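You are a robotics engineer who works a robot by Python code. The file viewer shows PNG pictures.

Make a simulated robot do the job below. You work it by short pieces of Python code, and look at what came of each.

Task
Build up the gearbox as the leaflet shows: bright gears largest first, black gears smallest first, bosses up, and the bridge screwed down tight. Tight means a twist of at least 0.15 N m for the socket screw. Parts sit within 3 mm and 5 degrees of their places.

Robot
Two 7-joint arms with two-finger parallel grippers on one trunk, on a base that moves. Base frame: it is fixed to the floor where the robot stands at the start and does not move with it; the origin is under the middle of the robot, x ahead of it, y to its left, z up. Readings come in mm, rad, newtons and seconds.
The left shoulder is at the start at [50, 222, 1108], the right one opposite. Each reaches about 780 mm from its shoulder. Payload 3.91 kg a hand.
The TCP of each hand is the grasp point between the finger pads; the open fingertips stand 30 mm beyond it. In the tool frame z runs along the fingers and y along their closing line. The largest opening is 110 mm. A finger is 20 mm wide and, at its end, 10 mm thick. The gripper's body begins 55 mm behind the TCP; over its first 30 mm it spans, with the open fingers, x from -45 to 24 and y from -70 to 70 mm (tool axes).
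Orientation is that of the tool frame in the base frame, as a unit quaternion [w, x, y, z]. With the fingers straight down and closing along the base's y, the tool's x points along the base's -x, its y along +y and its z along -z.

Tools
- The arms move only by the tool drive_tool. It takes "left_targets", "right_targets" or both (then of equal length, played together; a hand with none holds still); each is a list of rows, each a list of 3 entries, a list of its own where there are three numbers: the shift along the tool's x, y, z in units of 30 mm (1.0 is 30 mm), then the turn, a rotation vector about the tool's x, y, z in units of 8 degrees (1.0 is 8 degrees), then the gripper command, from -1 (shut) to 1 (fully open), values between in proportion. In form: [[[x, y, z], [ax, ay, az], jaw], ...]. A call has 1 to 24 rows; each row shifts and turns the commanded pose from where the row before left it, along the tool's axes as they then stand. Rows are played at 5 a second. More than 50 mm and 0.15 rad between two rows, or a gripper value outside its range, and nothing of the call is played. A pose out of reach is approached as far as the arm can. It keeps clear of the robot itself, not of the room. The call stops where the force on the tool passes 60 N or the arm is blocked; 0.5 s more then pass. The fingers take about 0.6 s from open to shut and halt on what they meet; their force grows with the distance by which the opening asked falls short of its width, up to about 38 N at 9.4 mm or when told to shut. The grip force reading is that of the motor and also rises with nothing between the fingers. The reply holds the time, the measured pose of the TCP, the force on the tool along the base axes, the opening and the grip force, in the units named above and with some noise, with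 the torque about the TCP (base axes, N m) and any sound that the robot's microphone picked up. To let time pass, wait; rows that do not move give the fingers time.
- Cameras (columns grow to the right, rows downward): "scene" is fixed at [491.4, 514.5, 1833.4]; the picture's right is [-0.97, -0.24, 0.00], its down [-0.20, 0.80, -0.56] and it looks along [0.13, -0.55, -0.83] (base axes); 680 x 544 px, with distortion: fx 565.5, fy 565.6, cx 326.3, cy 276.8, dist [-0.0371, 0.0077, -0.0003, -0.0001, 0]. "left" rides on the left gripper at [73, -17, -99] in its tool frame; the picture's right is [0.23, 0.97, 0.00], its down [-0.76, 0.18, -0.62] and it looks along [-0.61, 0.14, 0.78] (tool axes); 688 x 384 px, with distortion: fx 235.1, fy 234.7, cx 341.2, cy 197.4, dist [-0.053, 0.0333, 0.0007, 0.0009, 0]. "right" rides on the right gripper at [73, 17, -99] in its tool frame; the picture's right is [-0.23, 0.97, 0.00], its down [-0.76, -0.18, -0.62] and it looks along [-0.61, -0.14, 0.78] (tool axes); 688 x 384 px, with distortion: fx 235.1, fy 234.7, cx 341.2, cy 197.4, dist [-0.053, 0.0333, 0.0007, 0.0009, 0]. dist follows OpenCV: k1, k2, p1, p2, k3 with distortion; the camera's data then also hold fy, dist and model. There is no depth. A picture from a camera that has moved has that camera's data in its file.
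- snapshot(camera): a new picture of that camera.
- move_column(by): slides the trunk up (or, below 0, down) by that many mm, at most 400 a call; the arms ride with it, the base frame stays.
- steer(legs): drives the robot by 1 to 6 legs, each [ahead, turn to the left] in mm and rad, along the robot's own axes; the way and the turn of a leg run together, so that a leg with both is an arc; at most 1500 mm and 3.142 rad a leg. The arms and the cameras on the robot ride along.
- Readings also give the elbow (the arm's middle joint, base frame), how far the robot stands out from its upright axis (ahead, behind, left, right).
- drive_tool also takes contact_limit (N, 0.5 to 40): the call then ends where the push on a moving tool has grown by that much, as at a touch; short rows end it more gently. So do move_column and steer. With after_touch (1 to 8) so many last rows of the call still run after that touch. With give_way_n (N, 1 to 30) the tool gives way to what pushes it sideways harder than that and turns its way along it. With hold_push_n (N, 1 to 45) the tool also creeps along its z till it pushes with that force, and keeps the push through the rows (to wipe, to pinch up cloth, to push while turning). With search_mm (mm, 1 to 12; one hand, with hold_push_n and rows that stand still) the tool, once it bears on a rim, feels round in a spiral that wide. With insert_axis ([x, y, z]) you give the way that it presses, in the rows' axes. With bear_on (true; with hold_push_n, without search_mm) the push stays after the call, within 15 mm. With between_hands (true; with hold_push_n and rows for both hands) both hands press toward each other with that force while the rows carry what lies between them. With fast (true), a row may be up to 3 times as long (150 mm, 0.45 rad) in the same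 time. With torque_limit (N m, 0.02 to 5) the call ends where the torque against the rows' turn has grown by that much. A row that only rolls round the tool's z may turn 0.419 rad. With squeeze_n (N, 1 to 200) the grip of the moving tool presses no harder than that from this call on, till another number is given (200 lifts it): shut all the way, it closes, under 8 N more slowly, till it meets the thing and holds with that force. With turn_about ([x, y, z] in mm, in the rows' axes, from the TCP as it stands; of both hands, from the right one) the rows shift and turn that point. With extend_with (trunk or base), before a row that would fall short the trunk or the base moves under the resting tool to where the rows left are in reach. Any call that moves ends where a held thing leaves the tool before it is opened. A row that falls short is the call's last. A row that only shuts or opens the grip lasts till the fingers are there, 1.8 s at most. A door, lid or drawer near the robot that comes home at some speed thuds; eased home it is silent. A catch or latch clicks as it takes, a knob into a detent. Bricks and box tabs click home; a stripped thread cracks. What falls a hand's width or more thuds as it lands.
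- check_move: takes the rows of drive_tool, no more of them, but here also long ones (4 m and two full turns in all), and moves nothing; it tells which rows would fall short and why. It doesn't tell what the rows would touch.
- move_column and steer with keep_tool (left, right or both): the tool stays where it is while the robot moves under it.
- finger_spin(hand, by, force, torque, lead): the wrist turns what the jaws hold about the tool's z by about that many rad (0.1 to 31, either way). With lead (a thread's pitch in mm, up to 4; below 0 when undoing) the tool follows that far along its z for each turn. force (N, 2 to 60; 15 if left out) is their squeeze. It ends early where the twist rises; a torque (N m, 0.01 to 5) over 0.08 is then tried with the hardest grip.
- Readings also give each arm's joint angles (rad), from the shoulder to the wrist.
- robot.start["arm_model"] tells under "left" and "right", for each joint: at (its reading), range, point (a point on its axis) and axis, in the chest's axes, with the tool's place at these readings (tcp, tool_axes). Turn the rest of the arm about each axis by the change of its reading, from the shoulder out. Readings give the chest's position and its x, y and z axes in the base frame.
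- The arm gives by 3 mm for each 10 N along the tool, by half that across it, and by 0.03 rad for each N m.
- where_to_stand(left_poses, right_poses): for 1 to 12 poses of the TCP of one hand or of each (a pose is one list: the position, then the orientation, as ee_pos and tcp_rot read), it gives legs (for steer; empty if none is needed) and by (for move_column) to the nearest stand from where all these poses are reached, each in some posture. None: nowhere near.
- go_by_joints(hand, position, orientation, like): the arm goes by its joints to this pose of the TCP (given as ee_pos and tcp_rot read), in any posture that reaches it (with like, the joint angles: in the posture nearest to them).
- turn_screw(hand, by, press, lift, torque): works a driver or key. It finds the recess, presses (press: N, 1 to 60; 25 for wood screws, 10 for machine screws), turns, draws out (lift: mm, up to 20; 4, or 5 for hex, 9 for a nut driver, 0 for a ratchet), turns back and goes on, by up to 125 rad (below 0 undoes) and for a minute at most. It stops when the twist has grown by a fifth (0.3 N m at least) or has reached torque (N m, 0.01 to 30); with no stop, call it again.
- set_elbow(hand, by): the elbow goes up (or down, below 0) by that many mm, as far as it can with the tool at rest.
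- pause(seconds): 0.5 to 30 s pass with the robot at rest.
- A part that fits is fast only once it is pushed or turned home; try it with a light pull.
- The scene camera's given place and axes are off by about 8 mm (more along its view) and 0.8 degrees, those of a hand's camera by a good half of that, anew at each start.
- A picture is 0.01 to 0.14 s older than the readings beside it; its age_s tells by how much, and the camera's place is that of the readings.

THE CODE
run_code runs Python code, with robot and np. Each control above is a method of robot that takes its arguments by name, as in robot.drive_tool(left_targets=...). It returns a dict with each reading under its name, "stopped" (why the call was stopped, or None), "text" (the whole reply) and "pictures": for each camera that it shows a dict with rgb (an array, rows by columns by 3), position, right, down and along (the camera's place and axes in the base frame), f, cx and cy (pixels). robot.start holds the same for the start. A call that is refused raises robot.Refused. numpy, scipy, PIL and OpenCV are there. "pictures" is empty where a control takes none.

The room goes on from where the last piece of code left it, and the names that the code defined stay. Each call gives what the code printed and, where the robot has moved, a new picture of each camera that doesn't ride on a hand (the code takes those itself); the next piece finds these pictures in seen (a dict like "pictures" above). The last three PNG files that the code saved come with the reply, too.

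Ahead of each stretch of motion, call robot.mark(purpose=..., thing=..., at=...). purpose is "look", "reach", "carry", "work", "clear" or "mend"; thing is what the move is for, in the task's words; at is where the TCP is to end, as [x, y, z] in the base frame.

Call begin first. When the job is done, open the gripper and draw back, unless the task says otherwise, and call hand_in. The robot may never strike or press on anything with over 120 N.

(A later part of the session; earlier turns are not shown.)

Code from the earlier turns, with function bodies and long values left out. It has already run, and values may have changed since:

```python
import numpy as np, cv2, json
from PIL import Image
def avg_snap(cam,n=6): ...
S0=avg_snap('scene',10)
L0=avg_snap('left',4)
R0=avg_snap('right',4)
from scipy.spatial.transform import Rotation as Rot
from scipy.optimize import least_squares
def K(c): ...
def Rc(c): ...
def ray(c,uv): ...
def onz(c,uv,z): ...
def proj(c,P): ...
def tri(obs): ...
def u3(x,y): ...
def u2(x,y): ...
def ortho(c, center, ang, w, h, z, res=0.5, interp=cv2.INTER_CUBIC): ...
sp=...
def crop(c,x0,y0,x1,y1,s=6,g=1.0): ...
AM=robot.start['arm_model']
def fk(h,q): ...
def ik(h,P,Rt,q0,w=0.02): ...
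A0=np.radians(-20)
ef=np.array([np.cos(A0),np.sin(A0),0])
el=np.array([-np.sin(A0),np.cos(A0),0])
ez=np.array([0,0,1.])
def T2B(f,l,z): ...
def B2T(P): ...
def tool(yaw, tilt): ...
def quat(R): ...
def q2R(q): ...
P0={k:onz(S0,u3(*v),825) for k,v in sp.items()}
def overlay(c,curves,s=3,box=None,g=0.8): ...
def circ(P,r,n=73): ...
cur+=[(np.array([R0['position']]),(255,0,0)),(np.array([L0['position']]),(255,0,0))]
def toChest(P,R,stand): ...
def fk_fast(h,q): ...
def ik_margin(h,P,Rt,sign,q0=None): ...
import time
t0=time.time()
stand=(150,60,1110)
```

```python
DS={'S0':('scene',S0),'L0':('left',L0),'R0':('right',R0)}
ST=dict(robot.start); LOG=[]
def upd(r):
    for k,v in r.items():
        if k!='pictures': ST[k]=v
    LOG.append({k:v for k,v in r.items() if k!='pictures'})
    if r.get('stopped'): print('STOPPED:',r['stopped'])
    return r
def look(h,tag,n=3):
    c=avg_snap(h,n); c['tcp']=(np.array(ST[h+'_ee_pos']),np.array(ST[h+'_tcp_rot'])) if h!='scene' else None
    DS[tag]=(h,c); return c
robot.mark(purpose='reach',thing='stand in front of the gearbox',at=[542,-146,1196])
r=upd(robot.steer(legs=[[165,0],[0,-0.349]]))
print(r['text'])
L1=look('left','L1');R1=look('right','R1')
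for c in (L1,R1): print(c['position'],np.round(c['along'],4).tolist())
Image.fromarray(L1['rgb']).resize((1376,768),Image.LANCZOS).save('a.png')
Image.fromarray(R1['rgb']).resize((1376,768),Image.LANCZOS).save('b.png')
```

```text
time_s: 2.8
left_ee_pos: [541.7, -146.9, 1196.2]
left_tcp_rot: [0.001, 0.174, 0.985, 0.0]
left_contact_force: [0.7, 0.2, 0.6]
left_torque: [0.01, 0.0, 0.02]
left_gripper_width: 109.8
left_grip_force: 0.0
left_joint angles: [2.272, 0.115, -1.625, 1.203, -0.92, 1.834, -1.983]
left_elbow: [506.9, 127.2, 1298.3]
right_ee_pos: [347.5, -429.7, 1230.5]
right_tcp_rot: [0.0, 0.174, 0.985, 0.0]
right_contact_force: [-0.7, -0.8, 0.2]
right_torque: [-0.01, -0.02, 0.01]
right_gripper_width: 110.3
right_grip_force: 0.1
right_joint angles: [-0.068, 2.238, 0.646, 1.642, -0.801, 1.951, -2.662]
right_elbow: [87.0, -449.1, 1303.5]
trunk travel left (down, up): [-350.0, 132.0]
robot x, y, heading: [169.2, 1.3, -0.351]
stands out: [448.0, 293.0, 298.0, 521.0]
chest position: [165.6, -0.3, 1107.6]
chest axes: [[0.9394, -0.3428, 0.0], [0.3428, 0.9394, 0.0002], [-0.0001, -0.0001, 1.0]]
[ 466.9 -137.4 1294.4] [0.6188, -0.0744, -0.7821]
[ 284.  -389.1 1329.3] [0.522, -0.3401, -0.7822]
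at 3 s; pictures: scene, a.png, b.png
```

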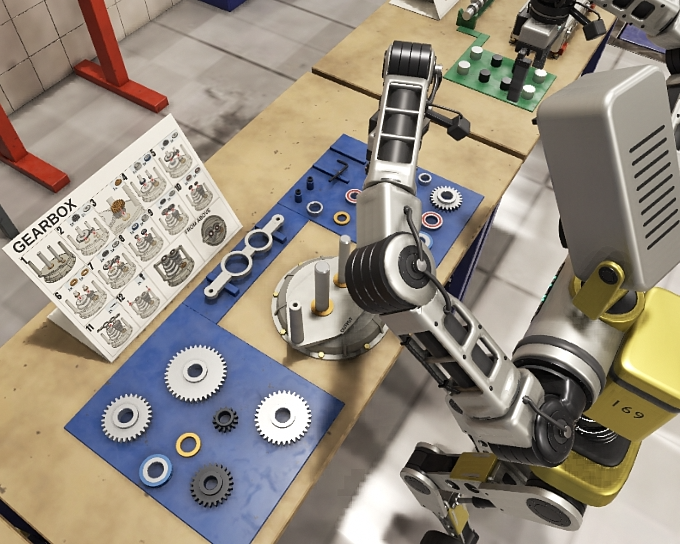

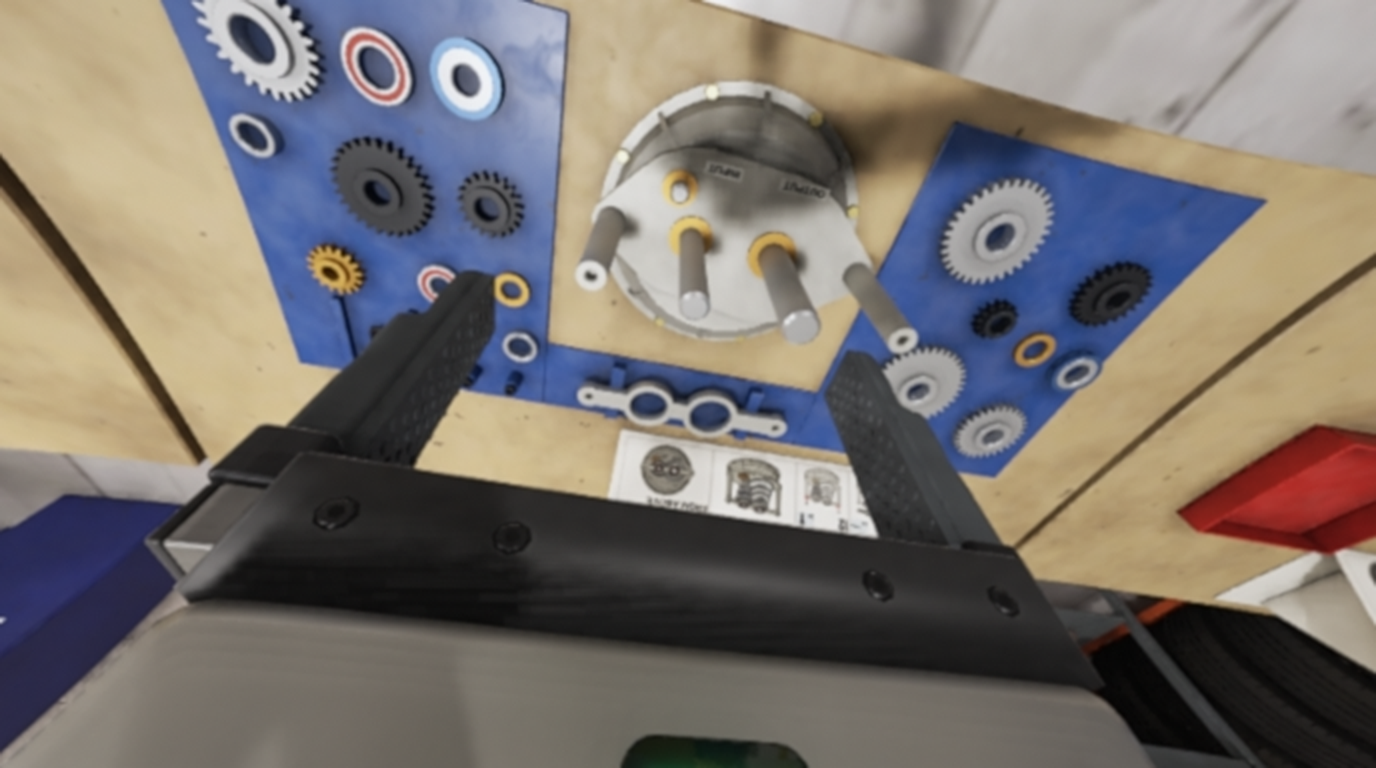

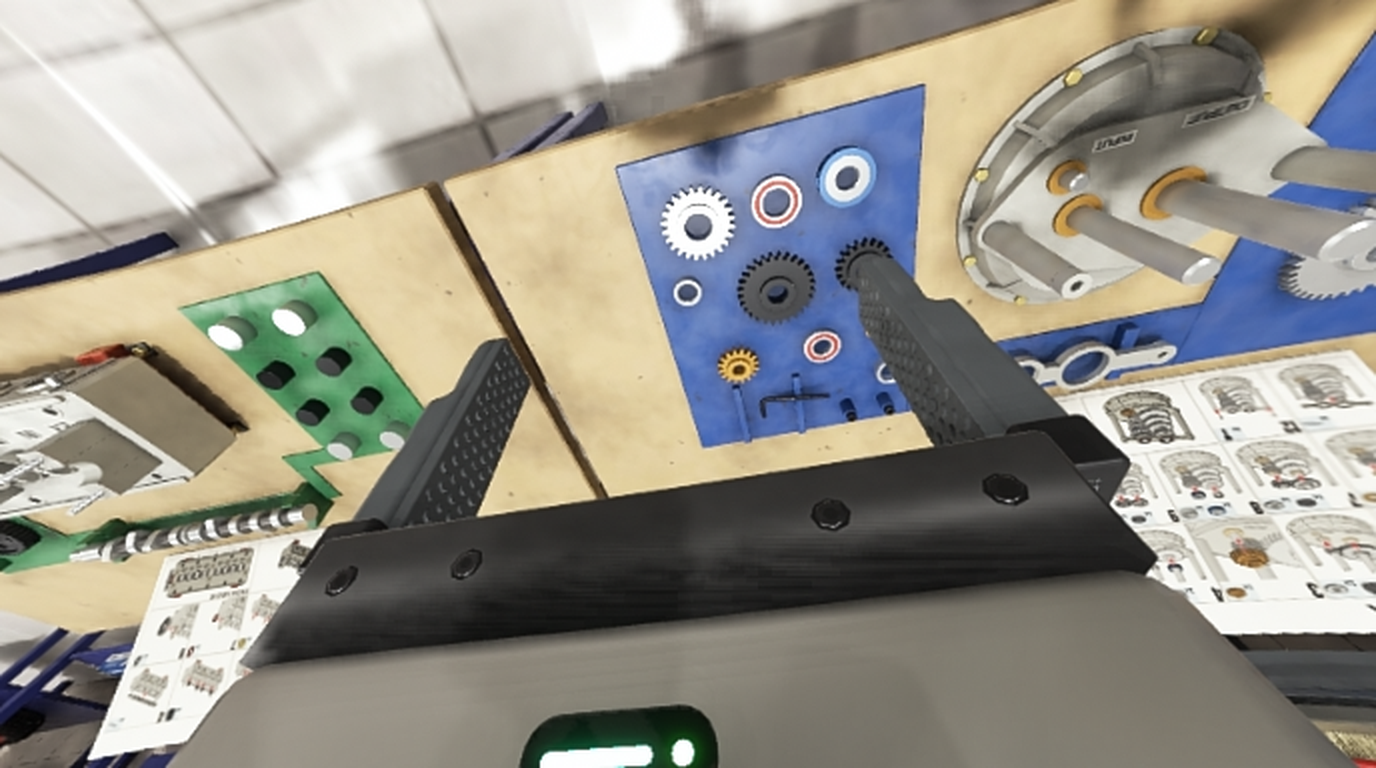

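```python
CMD={h:(np.array(ST[h+'_ee_pos']),q2R(ST[h+'_tcp_rot'])) for h in ('left','right')}
JAW={'left':1.0,'right':1.0}
def meas(h): return np.array(ST[h+'_ee_pos'],float),q2R(ST[h+'_tcp_rot'])
def jaw(w): return float(np.clip(w/55.-1,-1,1))
def blend_path(W,rad):
    # W: waypoints (n,k), first three are the position; rounded corners
    W=[np.array(w,float) for w in W]; out=[W[0]]
    def seg(a,b):
        for t in np.linspace(0,1,40)[1:]: out.append(a+(b-a)*t)
    cur=W[0]
    for i in range(1,len(W)-1):
        r=rad[i-1] if np.ndim(rad) else rad
        l0=max(np.linalg.norm((W[i]-W[i-1])[:3]),1e-6); l1=max(np.linalg.norm((W[i+1]-W[i])[:3]),1e-6)
        f0=min(r/l0,0.5 if i>1 else 0.75); f1=min(r/l1,0.5 if i<len(W)-2 else 0.75)
        a=W[i]+(W[i-1]-W[i])*f0; b=W[i]+(W[i+1]-W[i])*f1
        seg(cur,a)
        for t in np.linspace(0,1,30)[1:]: out.append((1-t)**2*a+2*t*(1-t)*W[i]+t*t*b)
        cur=b
    seg(cur,W[-1]); return np.array(out)
def yawtilt(R,near=0):
    y=R[:,1]; a=np.degrees(np.arctan2(y[1],y[0])+np.pi/2-A0); a=(a-near+180)%360-180+near
    f=np.array([np.cos(A0+np.radians(a)),np.sin(A0+np.radians(a)),0])
    return a,np.degrees(np.arctan2(R[:,2]@f,-R[2,2]))
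YAW={'left':-180.,'right':180.}
def plan(h,wps,c=(0,0,0),rad=50,vmax=45.,wmax=0.14,acc=0.35,n=None,start=None,vend=None):
    """wps: [f,l,z,yaw,tilt,jaw] of the tool point c, in table axes. Gives poses for rows."""
    c=np.array(c,float); P,R=start or CMD[h]
    y,t=yawtilt(R,YAW[h]); w0=np.r_[B2T(P+R@c),y,t,JAW[h]]
    res=Rot.from_matrix(tool(y,t).T@R).as_rotvec()
    D=blend_path([w0]+list(wps),rad)
    Rs=Rot.from_matrix(np.array([tool(d[3],d[4]) for d in D]))
    Ps=np.array([T2B(*d[:3]) for d in D])-Rs.apply(c)
    ds=np.maximum(np.linalg.norm(np.diff(Ps,axis=0),axis=1)/vmax,(Rs[:-1].inv()*Rs[1:]).magnitude()/wmax)+1e-9
    s=np.r_[0,np.cumsum(ds)]; S=s[-1]
    def prof(N):
        k=np.arange(N)+.5
        v=np.minimum(1,np.minimum(k*acc*1.3,(N-k)*acc*1.3)); return v
    if n is None:
        n=1
        while prof(n).sum()<S: n+=1
    v=prof(n); sk=np.cumsum(v)/v.sum()*S
    out=[]
    for x in sk:
        d=np.array([np.interp(x,s,D[:,j]) for j in range(6)])
        Rk=tool(d[3],d[4])@Rot.from_rotvec(res*(1-x/S)).as_matrix()
        out.append((T2B(*d[:3])-Rk@c,Rk,float(np.clip(d[5],-1,1)),d[3]))
    return out
def torows(h,poses,start=None):
    P,R=start or CMD[h]; rows=[]
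    for p in poses:
        rows.append([[float(v) for v in R.T@(p[0]-P)/30],[float(v) for v in np.degrees(Rot.from_matrix(R.T@p[1]).as_rotvec())/8],float(p[2])]); P,R=p[0],p[1]
    return rows
def check(**pl):
    r=robot.check_move(**{h+'_targets':torows(h,p)[:24] for h,p in pl.items()}); print(r['text'])
def show(h):
    P,R=meas(h); e=np.degrees(Rot.from_matrix(R@CMD[h][1].T).as_rotvec())
    print(h,'t',ST['time_s'],'tcpT',B2T(P),'yt',np.array(yawtilt(R,YAW[h])),'err',B2T(P-CMD[h][0]),B2T(e),'F',B2T(ST[h+'_contact_force']),'w',ST[h+'_gripper_width'],'g',ST[h+'_grip_force'],'q',np.array(ST[h+'_joint angles']))
def run(pl,quiet=False,**kw):
    n=max(len(p) for p in pl.values())
    pl={h:list(p)+[p[-1]]*(n-len(p)) for h,p in pl.items()}
    for i in range(0,n,24):
        r=upd(robot.drive_tool(**{h+'_targets':torows(h,p[i:i+24]) for h,p in pl.items()},**kw))
        for h,p in pl.items():
            e=p[i:i+24][-1]; JAW[h]=e[2]; YAW[h]=e[3]
            CMD[h]=(e[0],e[1]) if not r['stopped'] else meas(h)
        if r['stopped']: break
    if not quiet:
        for h in pl: show(h)
    return r
TIP=(-10,0,30)
pL=plan('left',[[600,330,1130,-50,28,jaw(90)],[640,440,930,0,40,jaw(70)]],TIP,rad=120,wmax=0.148,acc=0.5)
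pR=plan('right',[[690,-230,960,0,40,jaw(70)]],TIP,wmax=0.148,acc=0.5)
print(len(pL),len(pR)); check(left=pL,right=pR)
```

```text
24 24
every row is in reach
at 3 s; pictures: scene
```

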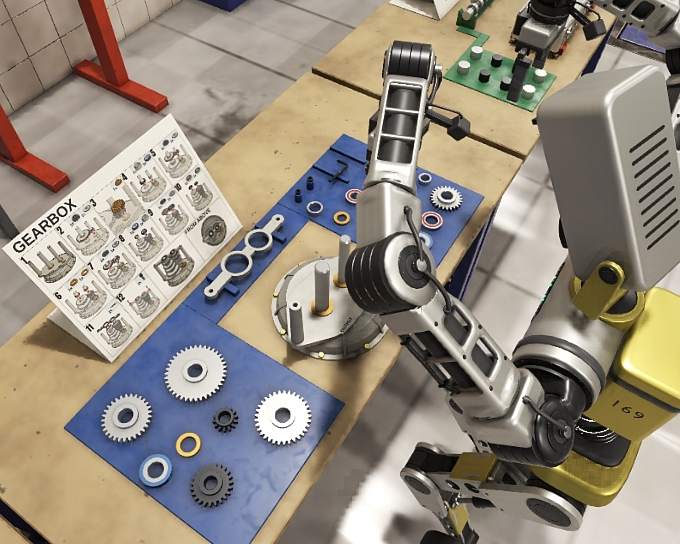

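```python
def L_(x): return [round(float(v),1) for v in x]
robot.mark(purpose='reach',thing='smallest black gear (left hand) and brass gear (right hand)',at=L_(pL[-1][0]))
r=run({'left':pL,'right':pR})
print(r['text'])
L2=look('left','L2');R2=look('right','R2')
Image.fromarray(L2['rgb']).resize((1376,768),Image.LANCZOS).save('a.png')
Image.fromarray(R2['rgb']).resize((1376,768),Image.LANCZOS).save('b.png')
```

```text
left t 8.5 tcpT [628.02 438.44 958.8 ] yt [-0.05 40.07] err [-0.36 -1.56 -0.61] [-0.17 -0.07 -0.05] F [-0.6  -0.11  0.7 ] w 70.0 g 0.1 q [ 2.15  1.48 -2.19  2.04 -1.98  0.93  0.71]
right t 8.5 tcpT [ 679.15 -228.61  989.8 ] yt [-0.11 39.9 ] err [0.77 1.39 0.39] [-0.05  0.1  -0.11] F [ 0.46  0.49 -0.3 ] w 69.4 g 0.1 q [-0.54  2.56  0.21  1.97 -1.82  0.39  1.34]
time_s: 8.5
left_ee_pos: [740.1, 197.2, 958.8]
left_tcp_rot: [0.061, 0.925, -0.163, 0.337]
left_contact_force: [-0.6, 0.1, 0.7]
left_torque: [-0.02, -0.01, 0.02]
left_gripper_width: 70.0
left_grip_force: 0.1
left_joint angles: [2.15, 1.477, -2.194, 2.044, -1.977, 0.932, 0.71]
left_elbow: [429.2, 455.3, 1120.1]
right_ee_pos: [560.0, -447.1, 989.8]
right_tcp_rot: [0.06, 0.926, -0.164, 0.336]
right_contact_force: [0.6, 0.3, -0.3]
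right_torque: [-0.02, 0.05, -0.03]
right_gripper_width: 69.4
right_grip_force: 0.1
right_joint angles: [-0.541, 2.562, 0.206, 1.969, -1.817, 0.391, 1.344]
right_elbow: [222.4, -425.3, 1310.8]
left joints allow a turn about the tool's z of: [3.665, -2.269]
right joints allow a turn about the tool's z of: [1.92, -4.363]
trunk travel left (down, up): [-350.0, 132.0]
robot x, y, heading: [169.2, 1.3, -0.353]
stands out: [550.0, 293.0, 580.0, 451.0]
chest position: [165.7, -0.2, 1107.5]
chest axes: [[0.9393, -0.3431, 0.0], [0.3431, 0.9393, 0.0], [0.0, 0.0, 1.0]]
at 9 s; pictures: scene, a.png, b.png
```

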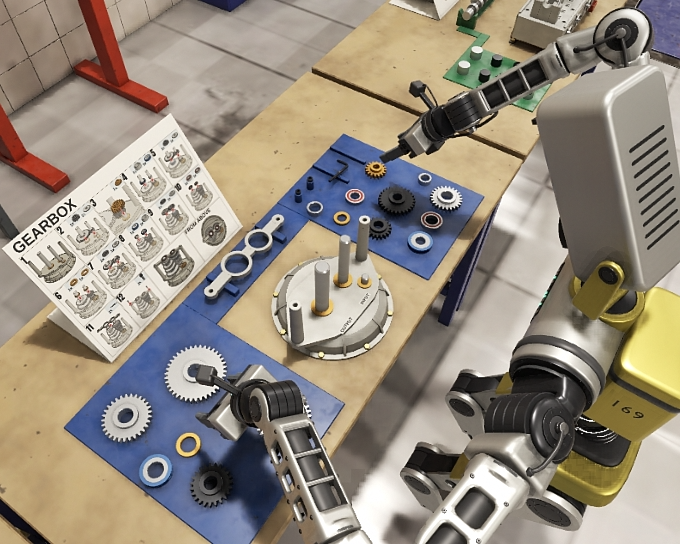

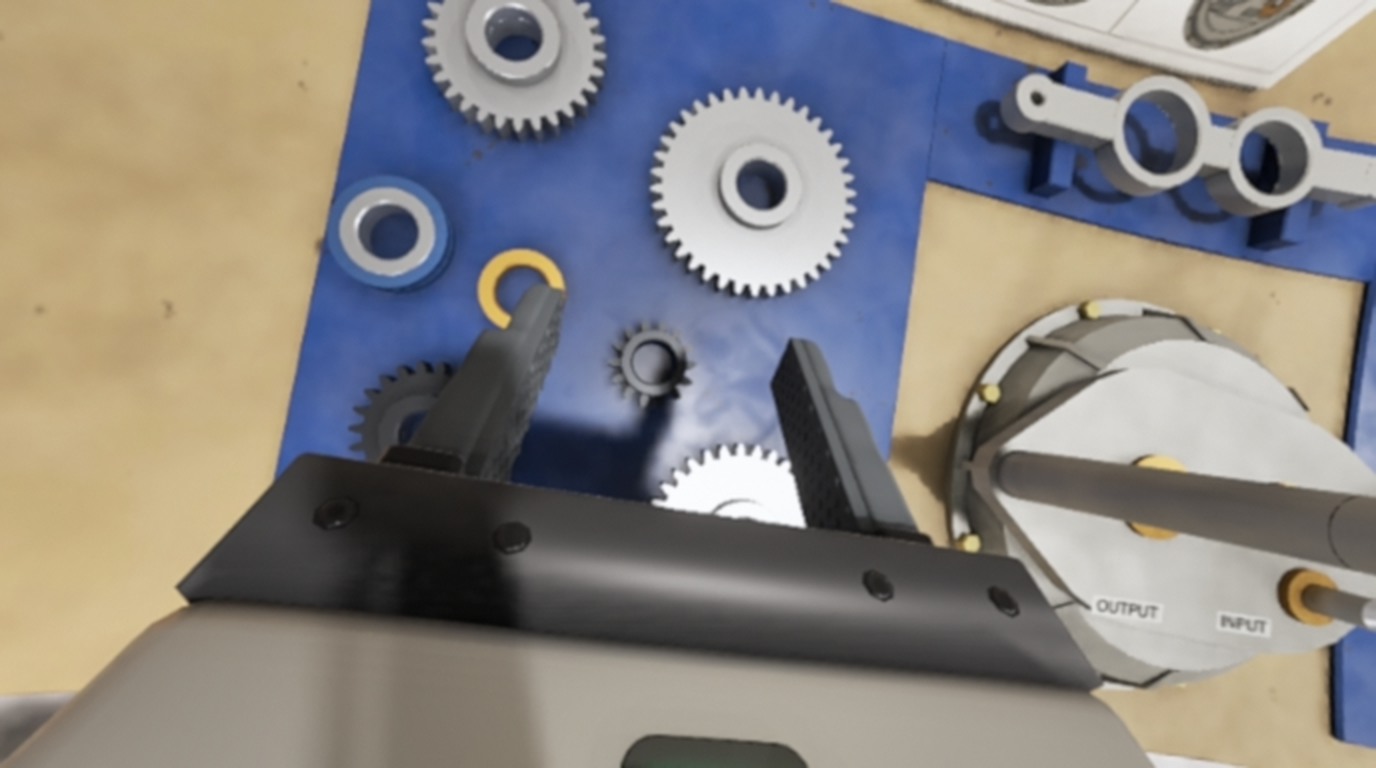

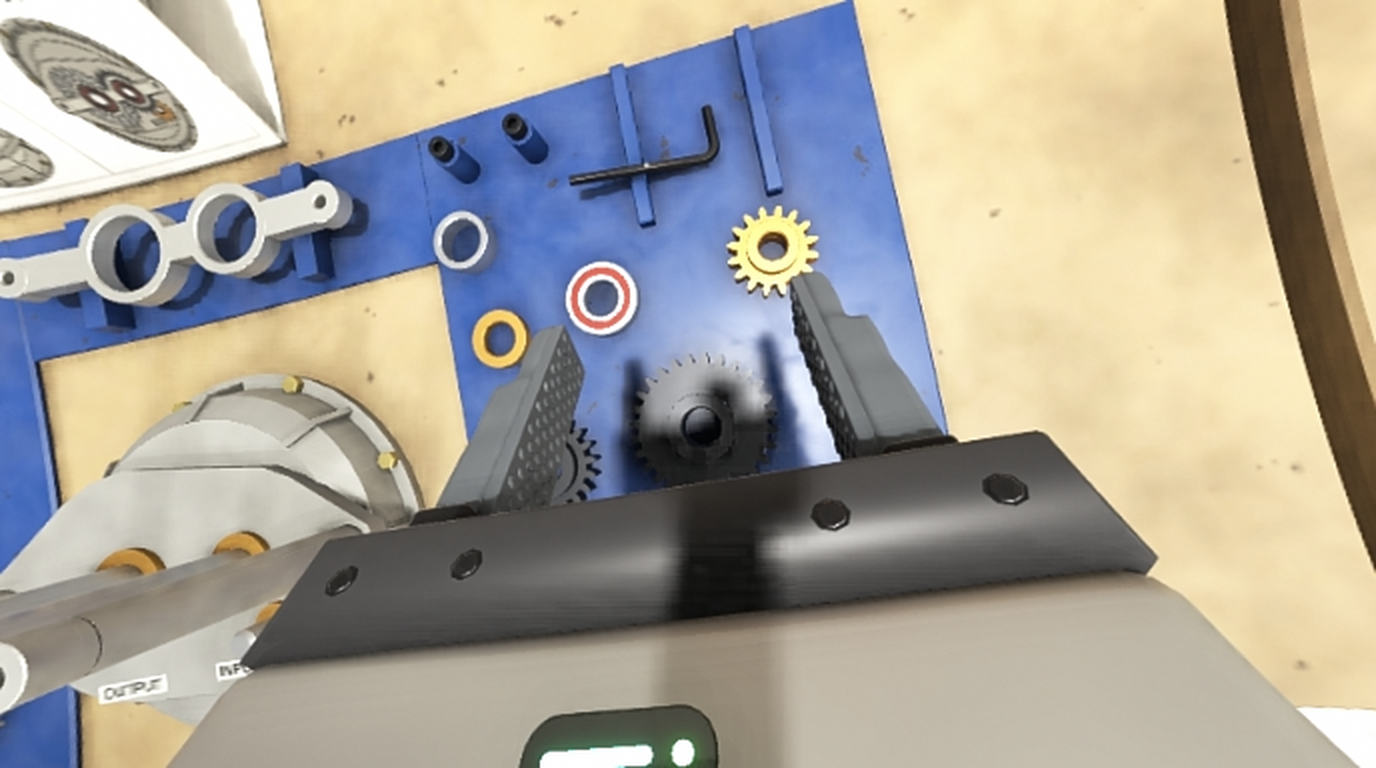

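```python
MP={'S0':{k:u3(*v) for k,v in dict(sp,matR_far=(1031,402),matR_nearL=(1283,838),matL_nearR=(1033,1213),matL_farL=(192,1282),inR=(928,662),inL=(651,972),postR=(1093,659),postL=(885,914),shaftO=(966,800),shaftI=(1035,715),stub=(1096,828)).items() if k!='key'}}
def add(tag,**k): MP[tag]={a:u2(*b) for a,b in k.items()}
add('L1',W4=(252,37),redL=(376,66),blueR=(465,78),sleeveB=(251,135),B4=(378,190),B2=(487,206),idler=(332,273),washR=(511,290),sleeveA=(519,347),postR=(591,275),shaftI=(694,302),shaftO=(799,324),postL=(902,341),stub=(679,191),W2=(1003,238),B1=(997,319),B3=(1118,298),washL=(1035,350),blueL=(1077,372),W1=(918,391),W3=(993,436),brR=(590,396),brL=(775,428),brI=(648,403),brO=(710,413),matR_nearL=(567,12),matL_nearR=(956,122),matL_nearL=(1266,201),matR_far=(299,362),inR=(549,343),inL=(822,390),matL_farL=(993,477))
add('R1',matR_nearR=(615,166),matR_nearL=(925,85),matR_far=(703,447),W4=(698,225),redL=(777,202),blueR=(848,177),sleeveB=(687,292),B4=(777,291),idler=(738,367),redS=(822,347),postR=(1076,286),shaftI=(1200,269),shaftO=(1345,240),stub=(1079,182),brO=(1083,367),brL=(1166,354),inL=(1204,302))
add('R0',W4=(597,271),redL=(671,274),blueR=(735,274),sleeveB=(573,324),B4=(654,350),B2=(734,352),idler=(603,404),redS=(683,405),washR=(737,402),sleeveA=(737,441),postR=(869,427),W2=(1142,333),washL=(1168,405),blueL=(1211,420),matR_nearR=(534,194),inR=(758,435),matR_nearL=(812,224),matR_far=(555,463),matL_nearR=(1106,258))
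add('L0',redL=(222,92),blueR=(321,143),B4=(198,195),B2=(322,245),idler=(120,243),redS=(260,292),washR=(338,317),W2=(763,399),washL=(785,483),blueL=(813,508),W1=(690,492),postL=(634,478),shaftO=(547,455),shaftI=(459,416),sleeveB=(28,85),matR_far=(50,305),matR_nearL=(436,126),matL_nearR=(742,310))
add('L2',W3=(513,34),W1=(761,185),blueL=(387,231),washL=(521,290),B1=(652,362),brL=(1037,98),brO=(1162,133),brI=(1278,158),inL=(929,181),inR=(1367,283))
add('R2',idler=(773,246),redS=(601,298),washR=(500,338),sleeveA=(461,240),B4=(701,426),scr2=(440,148),scr1=(514,124),brR=(320,202),brI=(227,229),brO=(127,254),brL=(8,277),inR=(438,266),inL=(38,361),matR_far=(852,0))
CAL={k:np.zeros(6) for k in ('scene','left','right')}
def corr(c,e,pe=None):
    R=Rc(c); p=np.array(c['position'],float)+R@e[:3]; R=R@Rot.from_rotvec(np.radians(e[3:6])).as_matrix()
    if pe is not None: p=p+pe[:3]; R=Rot.from_rotvec(np.radians(pe[3:6])).as_matrix()@R
    d=dict(c); d['position']=p; d['right'],d['down'],d['along']=R.T; return d
names=sorted({k for v in MP.values() for k in v})
X0={k:tri([(DS[t][1],MP[t][k]) for t in MP if k in MP[t]])[0] for k in names}
def resid(x):
    cal={k:x[6*i:6*i+6] for i,k in enumerate(CAL)}; X=dict(zip(names,x[18:].reshape(-1,3))); o=[]
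    for t,m in MP.items():
        c=corr(DS[t][1],cal[DS[t][0]]); o.append((proj(c,np.array([X[k] for k in m]))-np.array(list(m.values()))).ravel()/0.5)
    o.append(x[:18]/np.array([10,10,15,1,1,1]+[5,5,5,.6,.6,.6]*2))
    mz=np.array([X[k][2] for k in names if k.startswith('mat') or k.startswith('in')]); o.append((mz-mz.mean())/0.5)
    return np.concatenate(o)
s=least_squares(resid,np.r_[np.zeros(18),np.array([X0[k] for k in names]).ravel()],loss='soft_l1')
sd=np.sqrt(np.diag(np.linalg.inv(s.jac.T@s.jac)))
for i,k in enumerate(CAL): CAL[k]=s.x[6*i:6*i+6]; print(k,CAL[k],sd[6*i:6*i+6])
X=dict(zip(names,s.x[18:].reshape(-1,3)))
for k in names: print(k,B2T(X[k]))
for t,m in MP.items():
    c=corr(DS[t][1],CAL[DS[t][0]]); e=proj(c,np.array([X[k] for k in m]))-np.array(list(m.values())); print(t,e.std(0),e.mean(0))
```

```text
scene [-1.72  0.97 -2.52  0.78  0.21 -0.4 ] [3.82 3.76 3.15 0.17 0.18 0.1 ]
left [ 0.61 -2.29 -0.42  0.36  0.48  0.04] [0.7  1.29 2.12 0.14 0.06 0.05]
right [ 1.18  0.45  0.41 -0.02  0.02  0.05] [0.59 1.21 2.22 0.13 0.05 0.05]
B1 [649.77 437.14 834.03]
B2 [ 651.03 -116.65  839.94]
B3 [592.62 541.19 841.03]
B4 [ 660.56 -216.52  840.36]
W1 [756.1  396.58 840.57]
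W2 [563.35 374.   841.82]
W3 [800.65 537.39 841.61]
W4 [ 564.37 -287.98  838.8 ]
blueL [688.79 577.68 837.15]
blueR [ 552.1  -133.76  836.21]
brI [848.01  76.71 849.33]
brL [846.78 242.85 849.05]
brO [847.35 155.51 848.6 ]
brR [849.73   5.   848.51]
idler [ 755.8  -276.18  839.29]
inL [798.24 285.73 820.48]
inR [801.78 -52.18 820.29]
matL_farL [890.34 617.19 820.15]
matL_nearL [482.77 612.93 820.24]
matL_nearR [486.14 285.38 820.23]
matR_far [ 901.09 -352.58  820.15]
matR_nearL [490.84 -58.72 820.17]
matR_nearR [ 493.55 -356.73  820.25]
postL [626.1  239.04 988.27]
postR [628.65   1.96 987.45]
redL [ 560.64 -205.13  833.47]
redS [ 749.28 -168.81  833.48]
scr1 [ 860.54 -138.51  851.91]
scr2 [859.07 -88.32 852.47]
shaftI [ 626.37   73.95 1001.85]
shaftO [ 626.9   151.81 1000.52]
sleeveA [806.91 -82.74 835.5 ]
sleeveB [ 638.78 -316.1   834.09]
stub [586.17  53.86 887.83]
washL [674.68 511.4  828.93]
washR [739.61 -95.16 828.33]
S0 [0.32 0.47] [0.02 0.02]
L1 [0.56 0.53] [-0.22  0.15]
R1 [0.41 0.44] [0.22 0.02]
R0 [0.27 0.39] [-0.17  0.04]
L0 [0.42 0.55] [ 0.35 -0.23]
L2 [0.26 0.27] [-0.02 -0.05]
R2 [0.29 0.31] [-0.07  0.03]
at 9 s; pictures: none, as the robot has not moved
```

```python
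def C(tag): 
    h,c=DS[tag]; return corr(c,CAL[h],PE.get(tag))
PE={}
def tiles(ims,cols):
    ims=[np.array(i) for i in ims]; h=max(i.shape[0] for i in ims); w=max(i.shape[1] for i in ims)
    rows=(len(ims)+cols-1)//cols; o=np.zeros((rows*h,cols*w,3),np.uint8)
    for k,i in enumerate(ims): o[k//cols*h:k//cols*h+i.shape[0],k%cols*w:k%cols*w+i.shape[1]]=i
    return Image.fromarray(o)
def ot(tag,P,size=70,res=0.15,g=0.7,rings=(),label=None,ticks=True):
    o=ortho(C(tag),P,A0,size,size,P[2],res); o=(255*(o/255.)**g).astype(np.uint8).copy(); n=o.shape[0]
    if ticks:
        for k in range(-int(size/10),int(size/10)+1):
            x=int(round(n/2+k*5/res)); cv2.line(o,(x,n//2-(5 if k%2==0 else 2)),(x,n//2+(5 if k%2==0 else 2)),(255,0,0),1); cv2.line(o,(n//2-(5 if k%2==0 else 2),x),(n//2+(5 if k%2==0 else 2),x),(255,0,0),1)
    for r in rings: cv2.circle(o,(int(n/2*16),int(n/2*16)),int(r/res*16),(0,255,0),1,cv2.LINE_AA,4)
    cv2.putText(o,label or tag,(4,16),0,0.55,(255,255,0),1,cv2.LINE_AA)
    return o
tiles([ot('L2',X['B1'],g=0.5),ot('S0',X['B1'],g=0.5),ot('L2',X['blueL']),ot('L2',X['washL']),ot('L2',X['W1']),ot('L2',X['W3']),ot('R2',X['idler']),ot('R2',X['redS']),ot('R2',X['washR']),ot('R2',X['sleeveA']),ot('R2',X['B4'],g=.5),ot('R2',X['scr1'],g=.5)],4).save('a.png')
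tiles([crop(L2,230,120,450,230,7,0.5),crop(R2,230,120,450,230,7,0.7)],1).save('b.png')
```

```text
at 9 s; pictures: a.png, b.png
```

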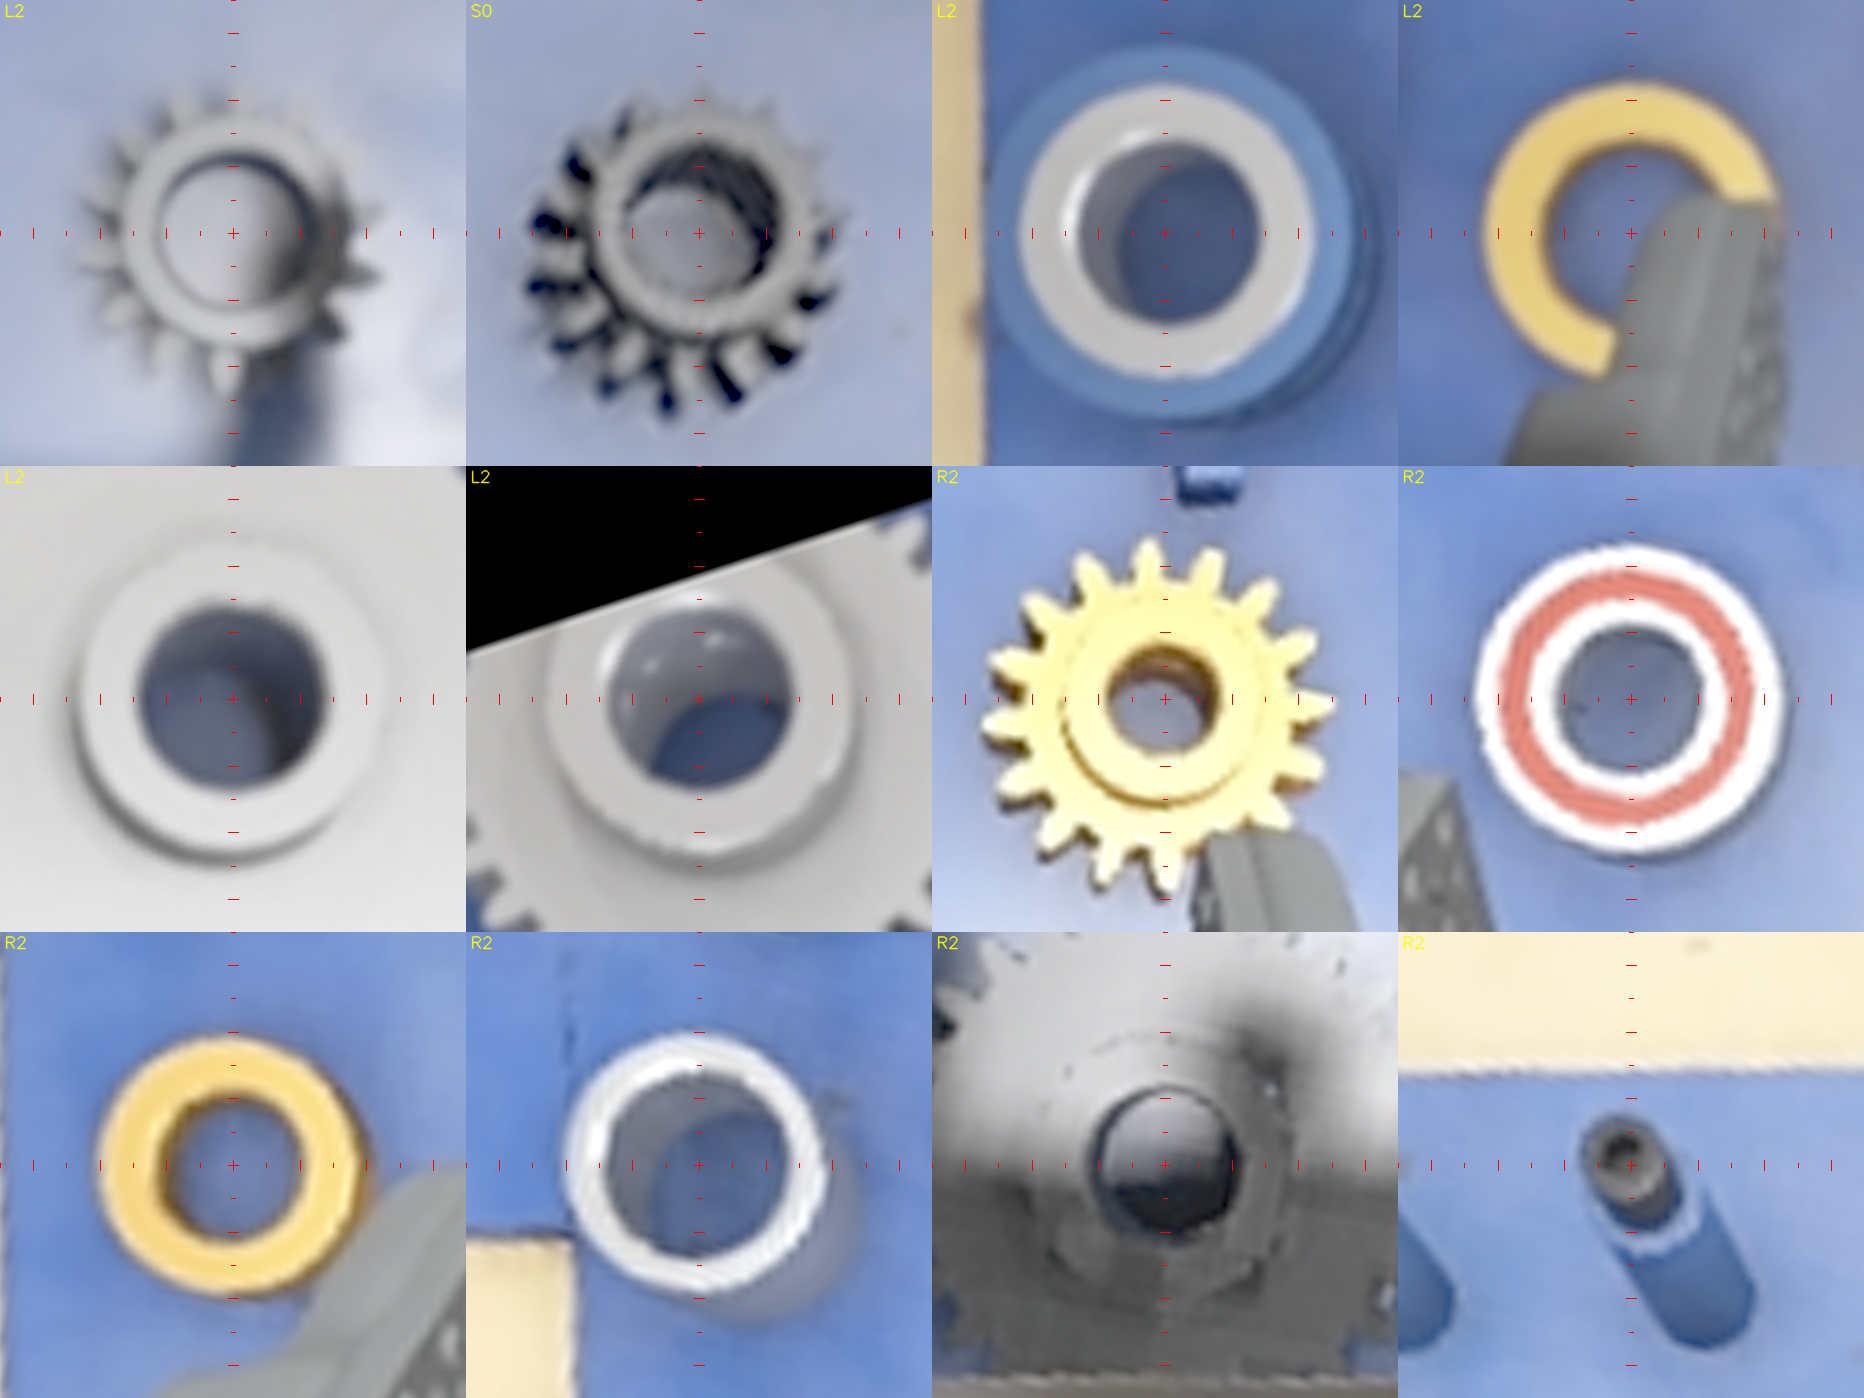

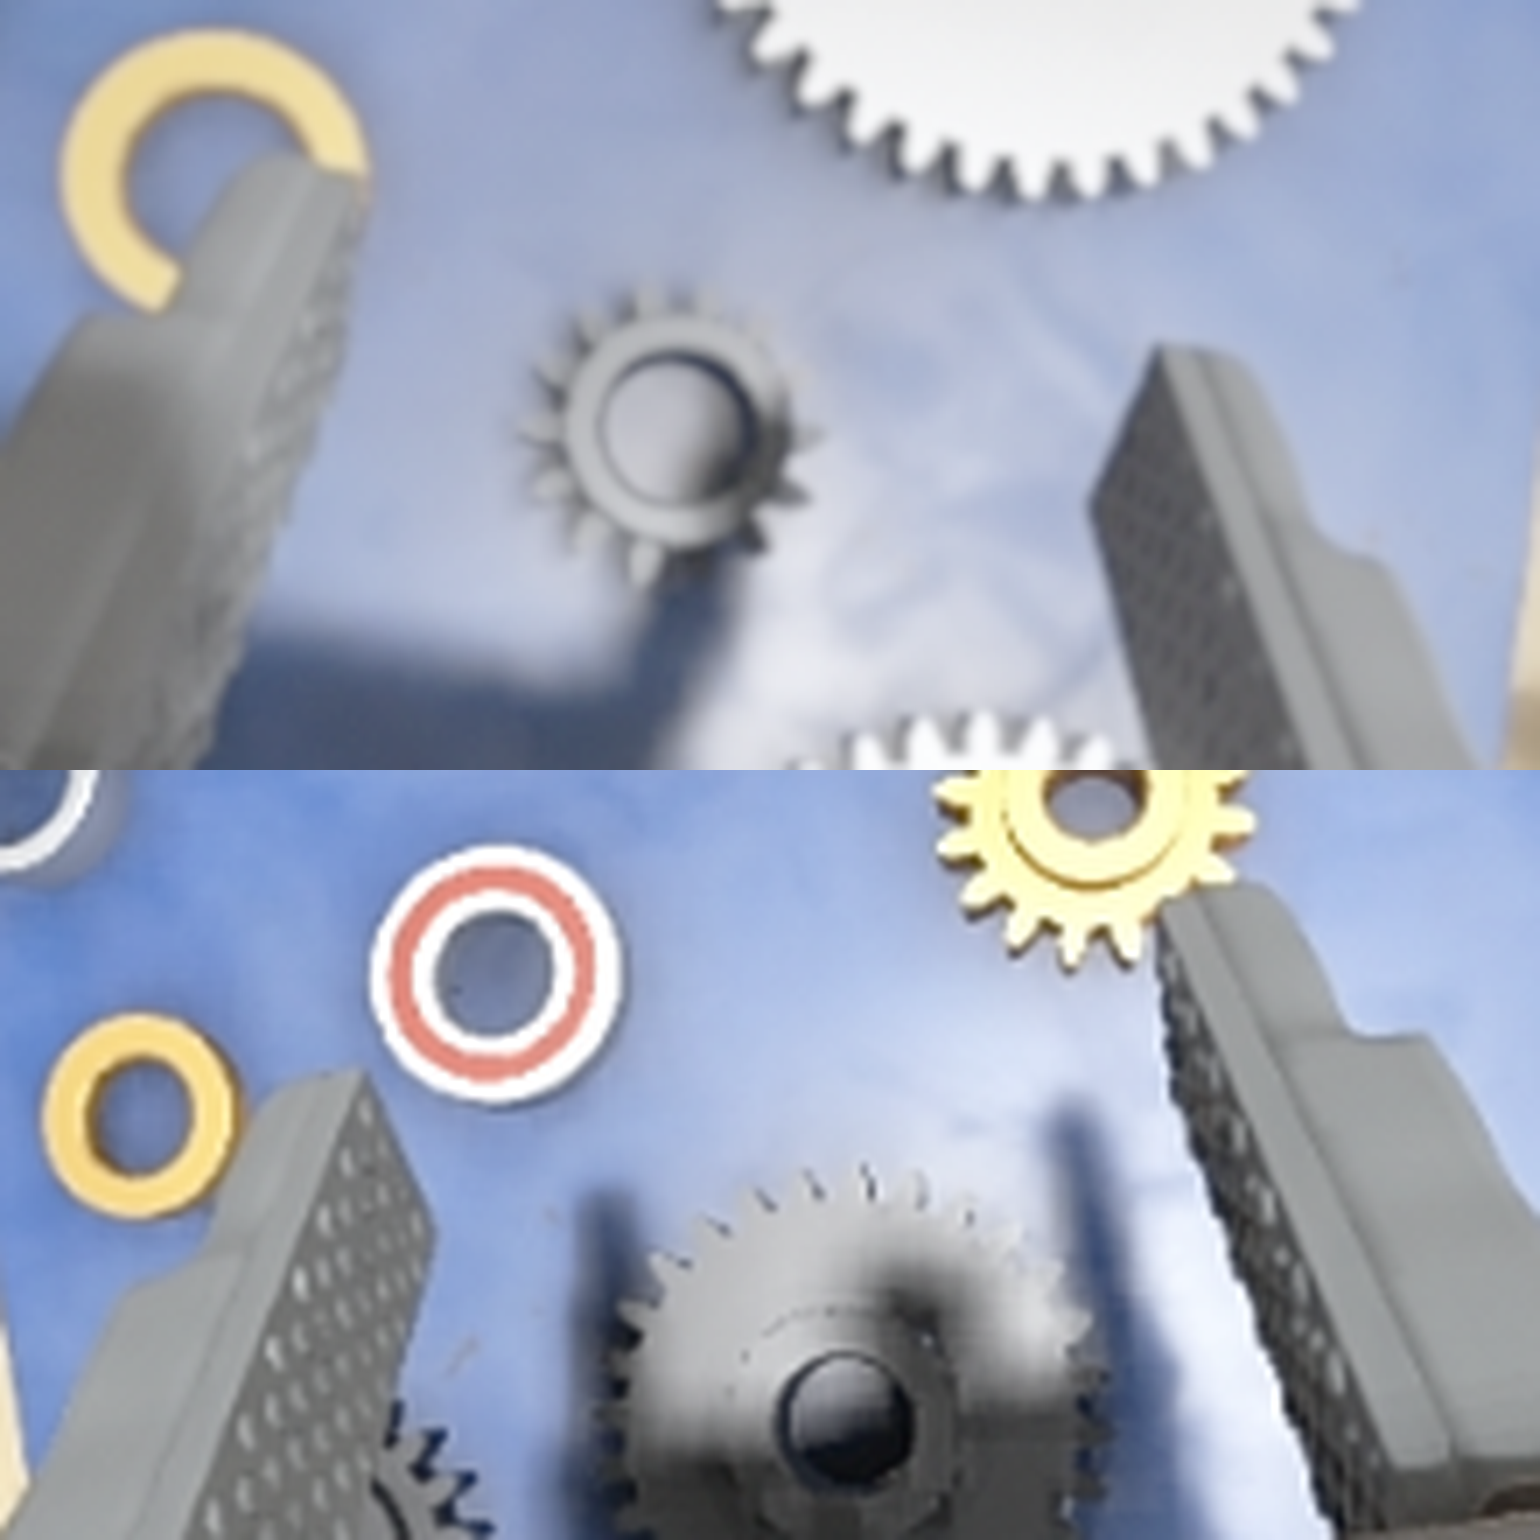

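```python
DS['L0'][1]['tcp']=(np.array(robot.start['left_ee_pos']),np.array(robot.start['left_tcp_rot']))
DS['R0'][1]['tcp']=(np.array(robot.start['right_ee_pos']),np.array(robot.start['right_tcp_rot']))
for t in ['L0','L1','L2','R0','R1','R2']:
    c=DS[t][1]; P,q=c['tcp']; R=q2R(q)
    print(t,R.T@(c['position']-P),np.round((R.T@Rc(c)).T.ravel(),4).tolist())
a=robot.pause(seconds=0.5); upd(a); print(a['text'])
for h in ('left','right'):
    c=robot.snapshot(camera=h)['pictures'][h]; print(c['position'],c['along'].tolist(),c['right'].tolist(), DS[h[0].upper()+'2'][1]['position'],DS[h[0].upper()+'2'][1]['along'].tolist(),DS[h[0].upper()+'2'][1]['right'].tolist())
```

```text
L0 [ 73.14 -17.25 -97.65] [0.2269, 0.9739, 0.0009, -0.7629, 0.1783, -0.6214, -0.6054, 0.1403, 0.7835]
L1 [ 73.33 -16.67 -98.35] [0.2288, 0.9735, 0.0005, -0.7624, 0.1795, -0.6216, -0.6052, 0.1418, 0.7833]
L2 [ 74.03 -17.48 -98.14] [0.2277, 0.9737, 0.0004, -0.7614, 0.1783, -0.6233, -0.6071, 0.1416, 0.7819]
R0 [ 73.9  17.3 -99.5] [-0.2269, 0.9739, -0.0006, -0.7618, -0.1778, -0.623, -0.6068, -0.1409, 0.7823]
R1 [ 73.57  16.39 -98.8 ] [-0.2276, 0.9738, -0.0015, -0.7615, -0.1789, -0.623, -0.6069, -0.1406, 0.7822]
R2 [ 72.17  18.74 -99.44] [-0.2285, 0.9735, 0.0012, -0.7621, -0.1781, -0.6224, -0.6057, -0.1432, 0.7827]
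time_s: 9.0
left_ee_pos: [740.1, 197.1, 958.9]
left_tcp_rot: [0.061, 0.925, -0.163, 0.337]
left_contact_force: [0.5, -0.5, 0.5]
left_mean force: [-0.48, -0.14, 0.04]
left_torque: [0.03, 0.01, 0.0]
left_gripper_width: 70.0
left_grip_force: 0.1
left_joint angles: [2.15, 1.475, -2.194, 2.044, -1.976, 0.932, 0.709]
left_elbow: [434.1, 453.7, 1124.5]
right_ee_pos: [559.9, -447.2, 989.9]
right_tcp_rot: [0.06, 0.926, -0.164, 0.336]
right_contact_force: [0.6, 0.5, 0.3]
right_mean force: [-0.13, -0.19, -0.27]
right_torque: [0.02, 0.02, 0.01]
right_gripper_width: 69.4
right_grip_force: 0.0
right_joint angles: [-0.541, 2.562, 0.206, 1.969, -1.817, 0.391, 1.344]
right_elbow: [222.4, -425.3, 1310.8]
trunk travel left (down, up): [-350.0, 132.0]
robot x, y, heading: [169.2, 1.3, -0.353]
stands out: [550.0, 293.0, 580.0, 451.0]
chest position: [165.7, -0.2, 1107.5]
chest axes: [[0.9393, -0.3431, 0.0], [0.3431, 0.9393, 0.0], [0.0, 0.0, 1.0]]
[ 740.2  216.1 1081.6] [-0.0138, -0.1489, -0.9887] [-0.1702, -0.9741, 0.149] [ 740.1  216.2 1081.5] [-0.0132, -0.1491, -0.9887] [-0.1698, -0.9741, 0.1491]
[ 545.6 -461.7 1112.5] [0.0839, 0.1208, -0.9891] [-0.4985, -0.8544, -0.1466] [ 545.7 -461.7 1112.4] [0.0839, 0.1208, -0.9891] [-0.4986, -0.8543, -0.1466]
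at 9 s; pictures: scene
```

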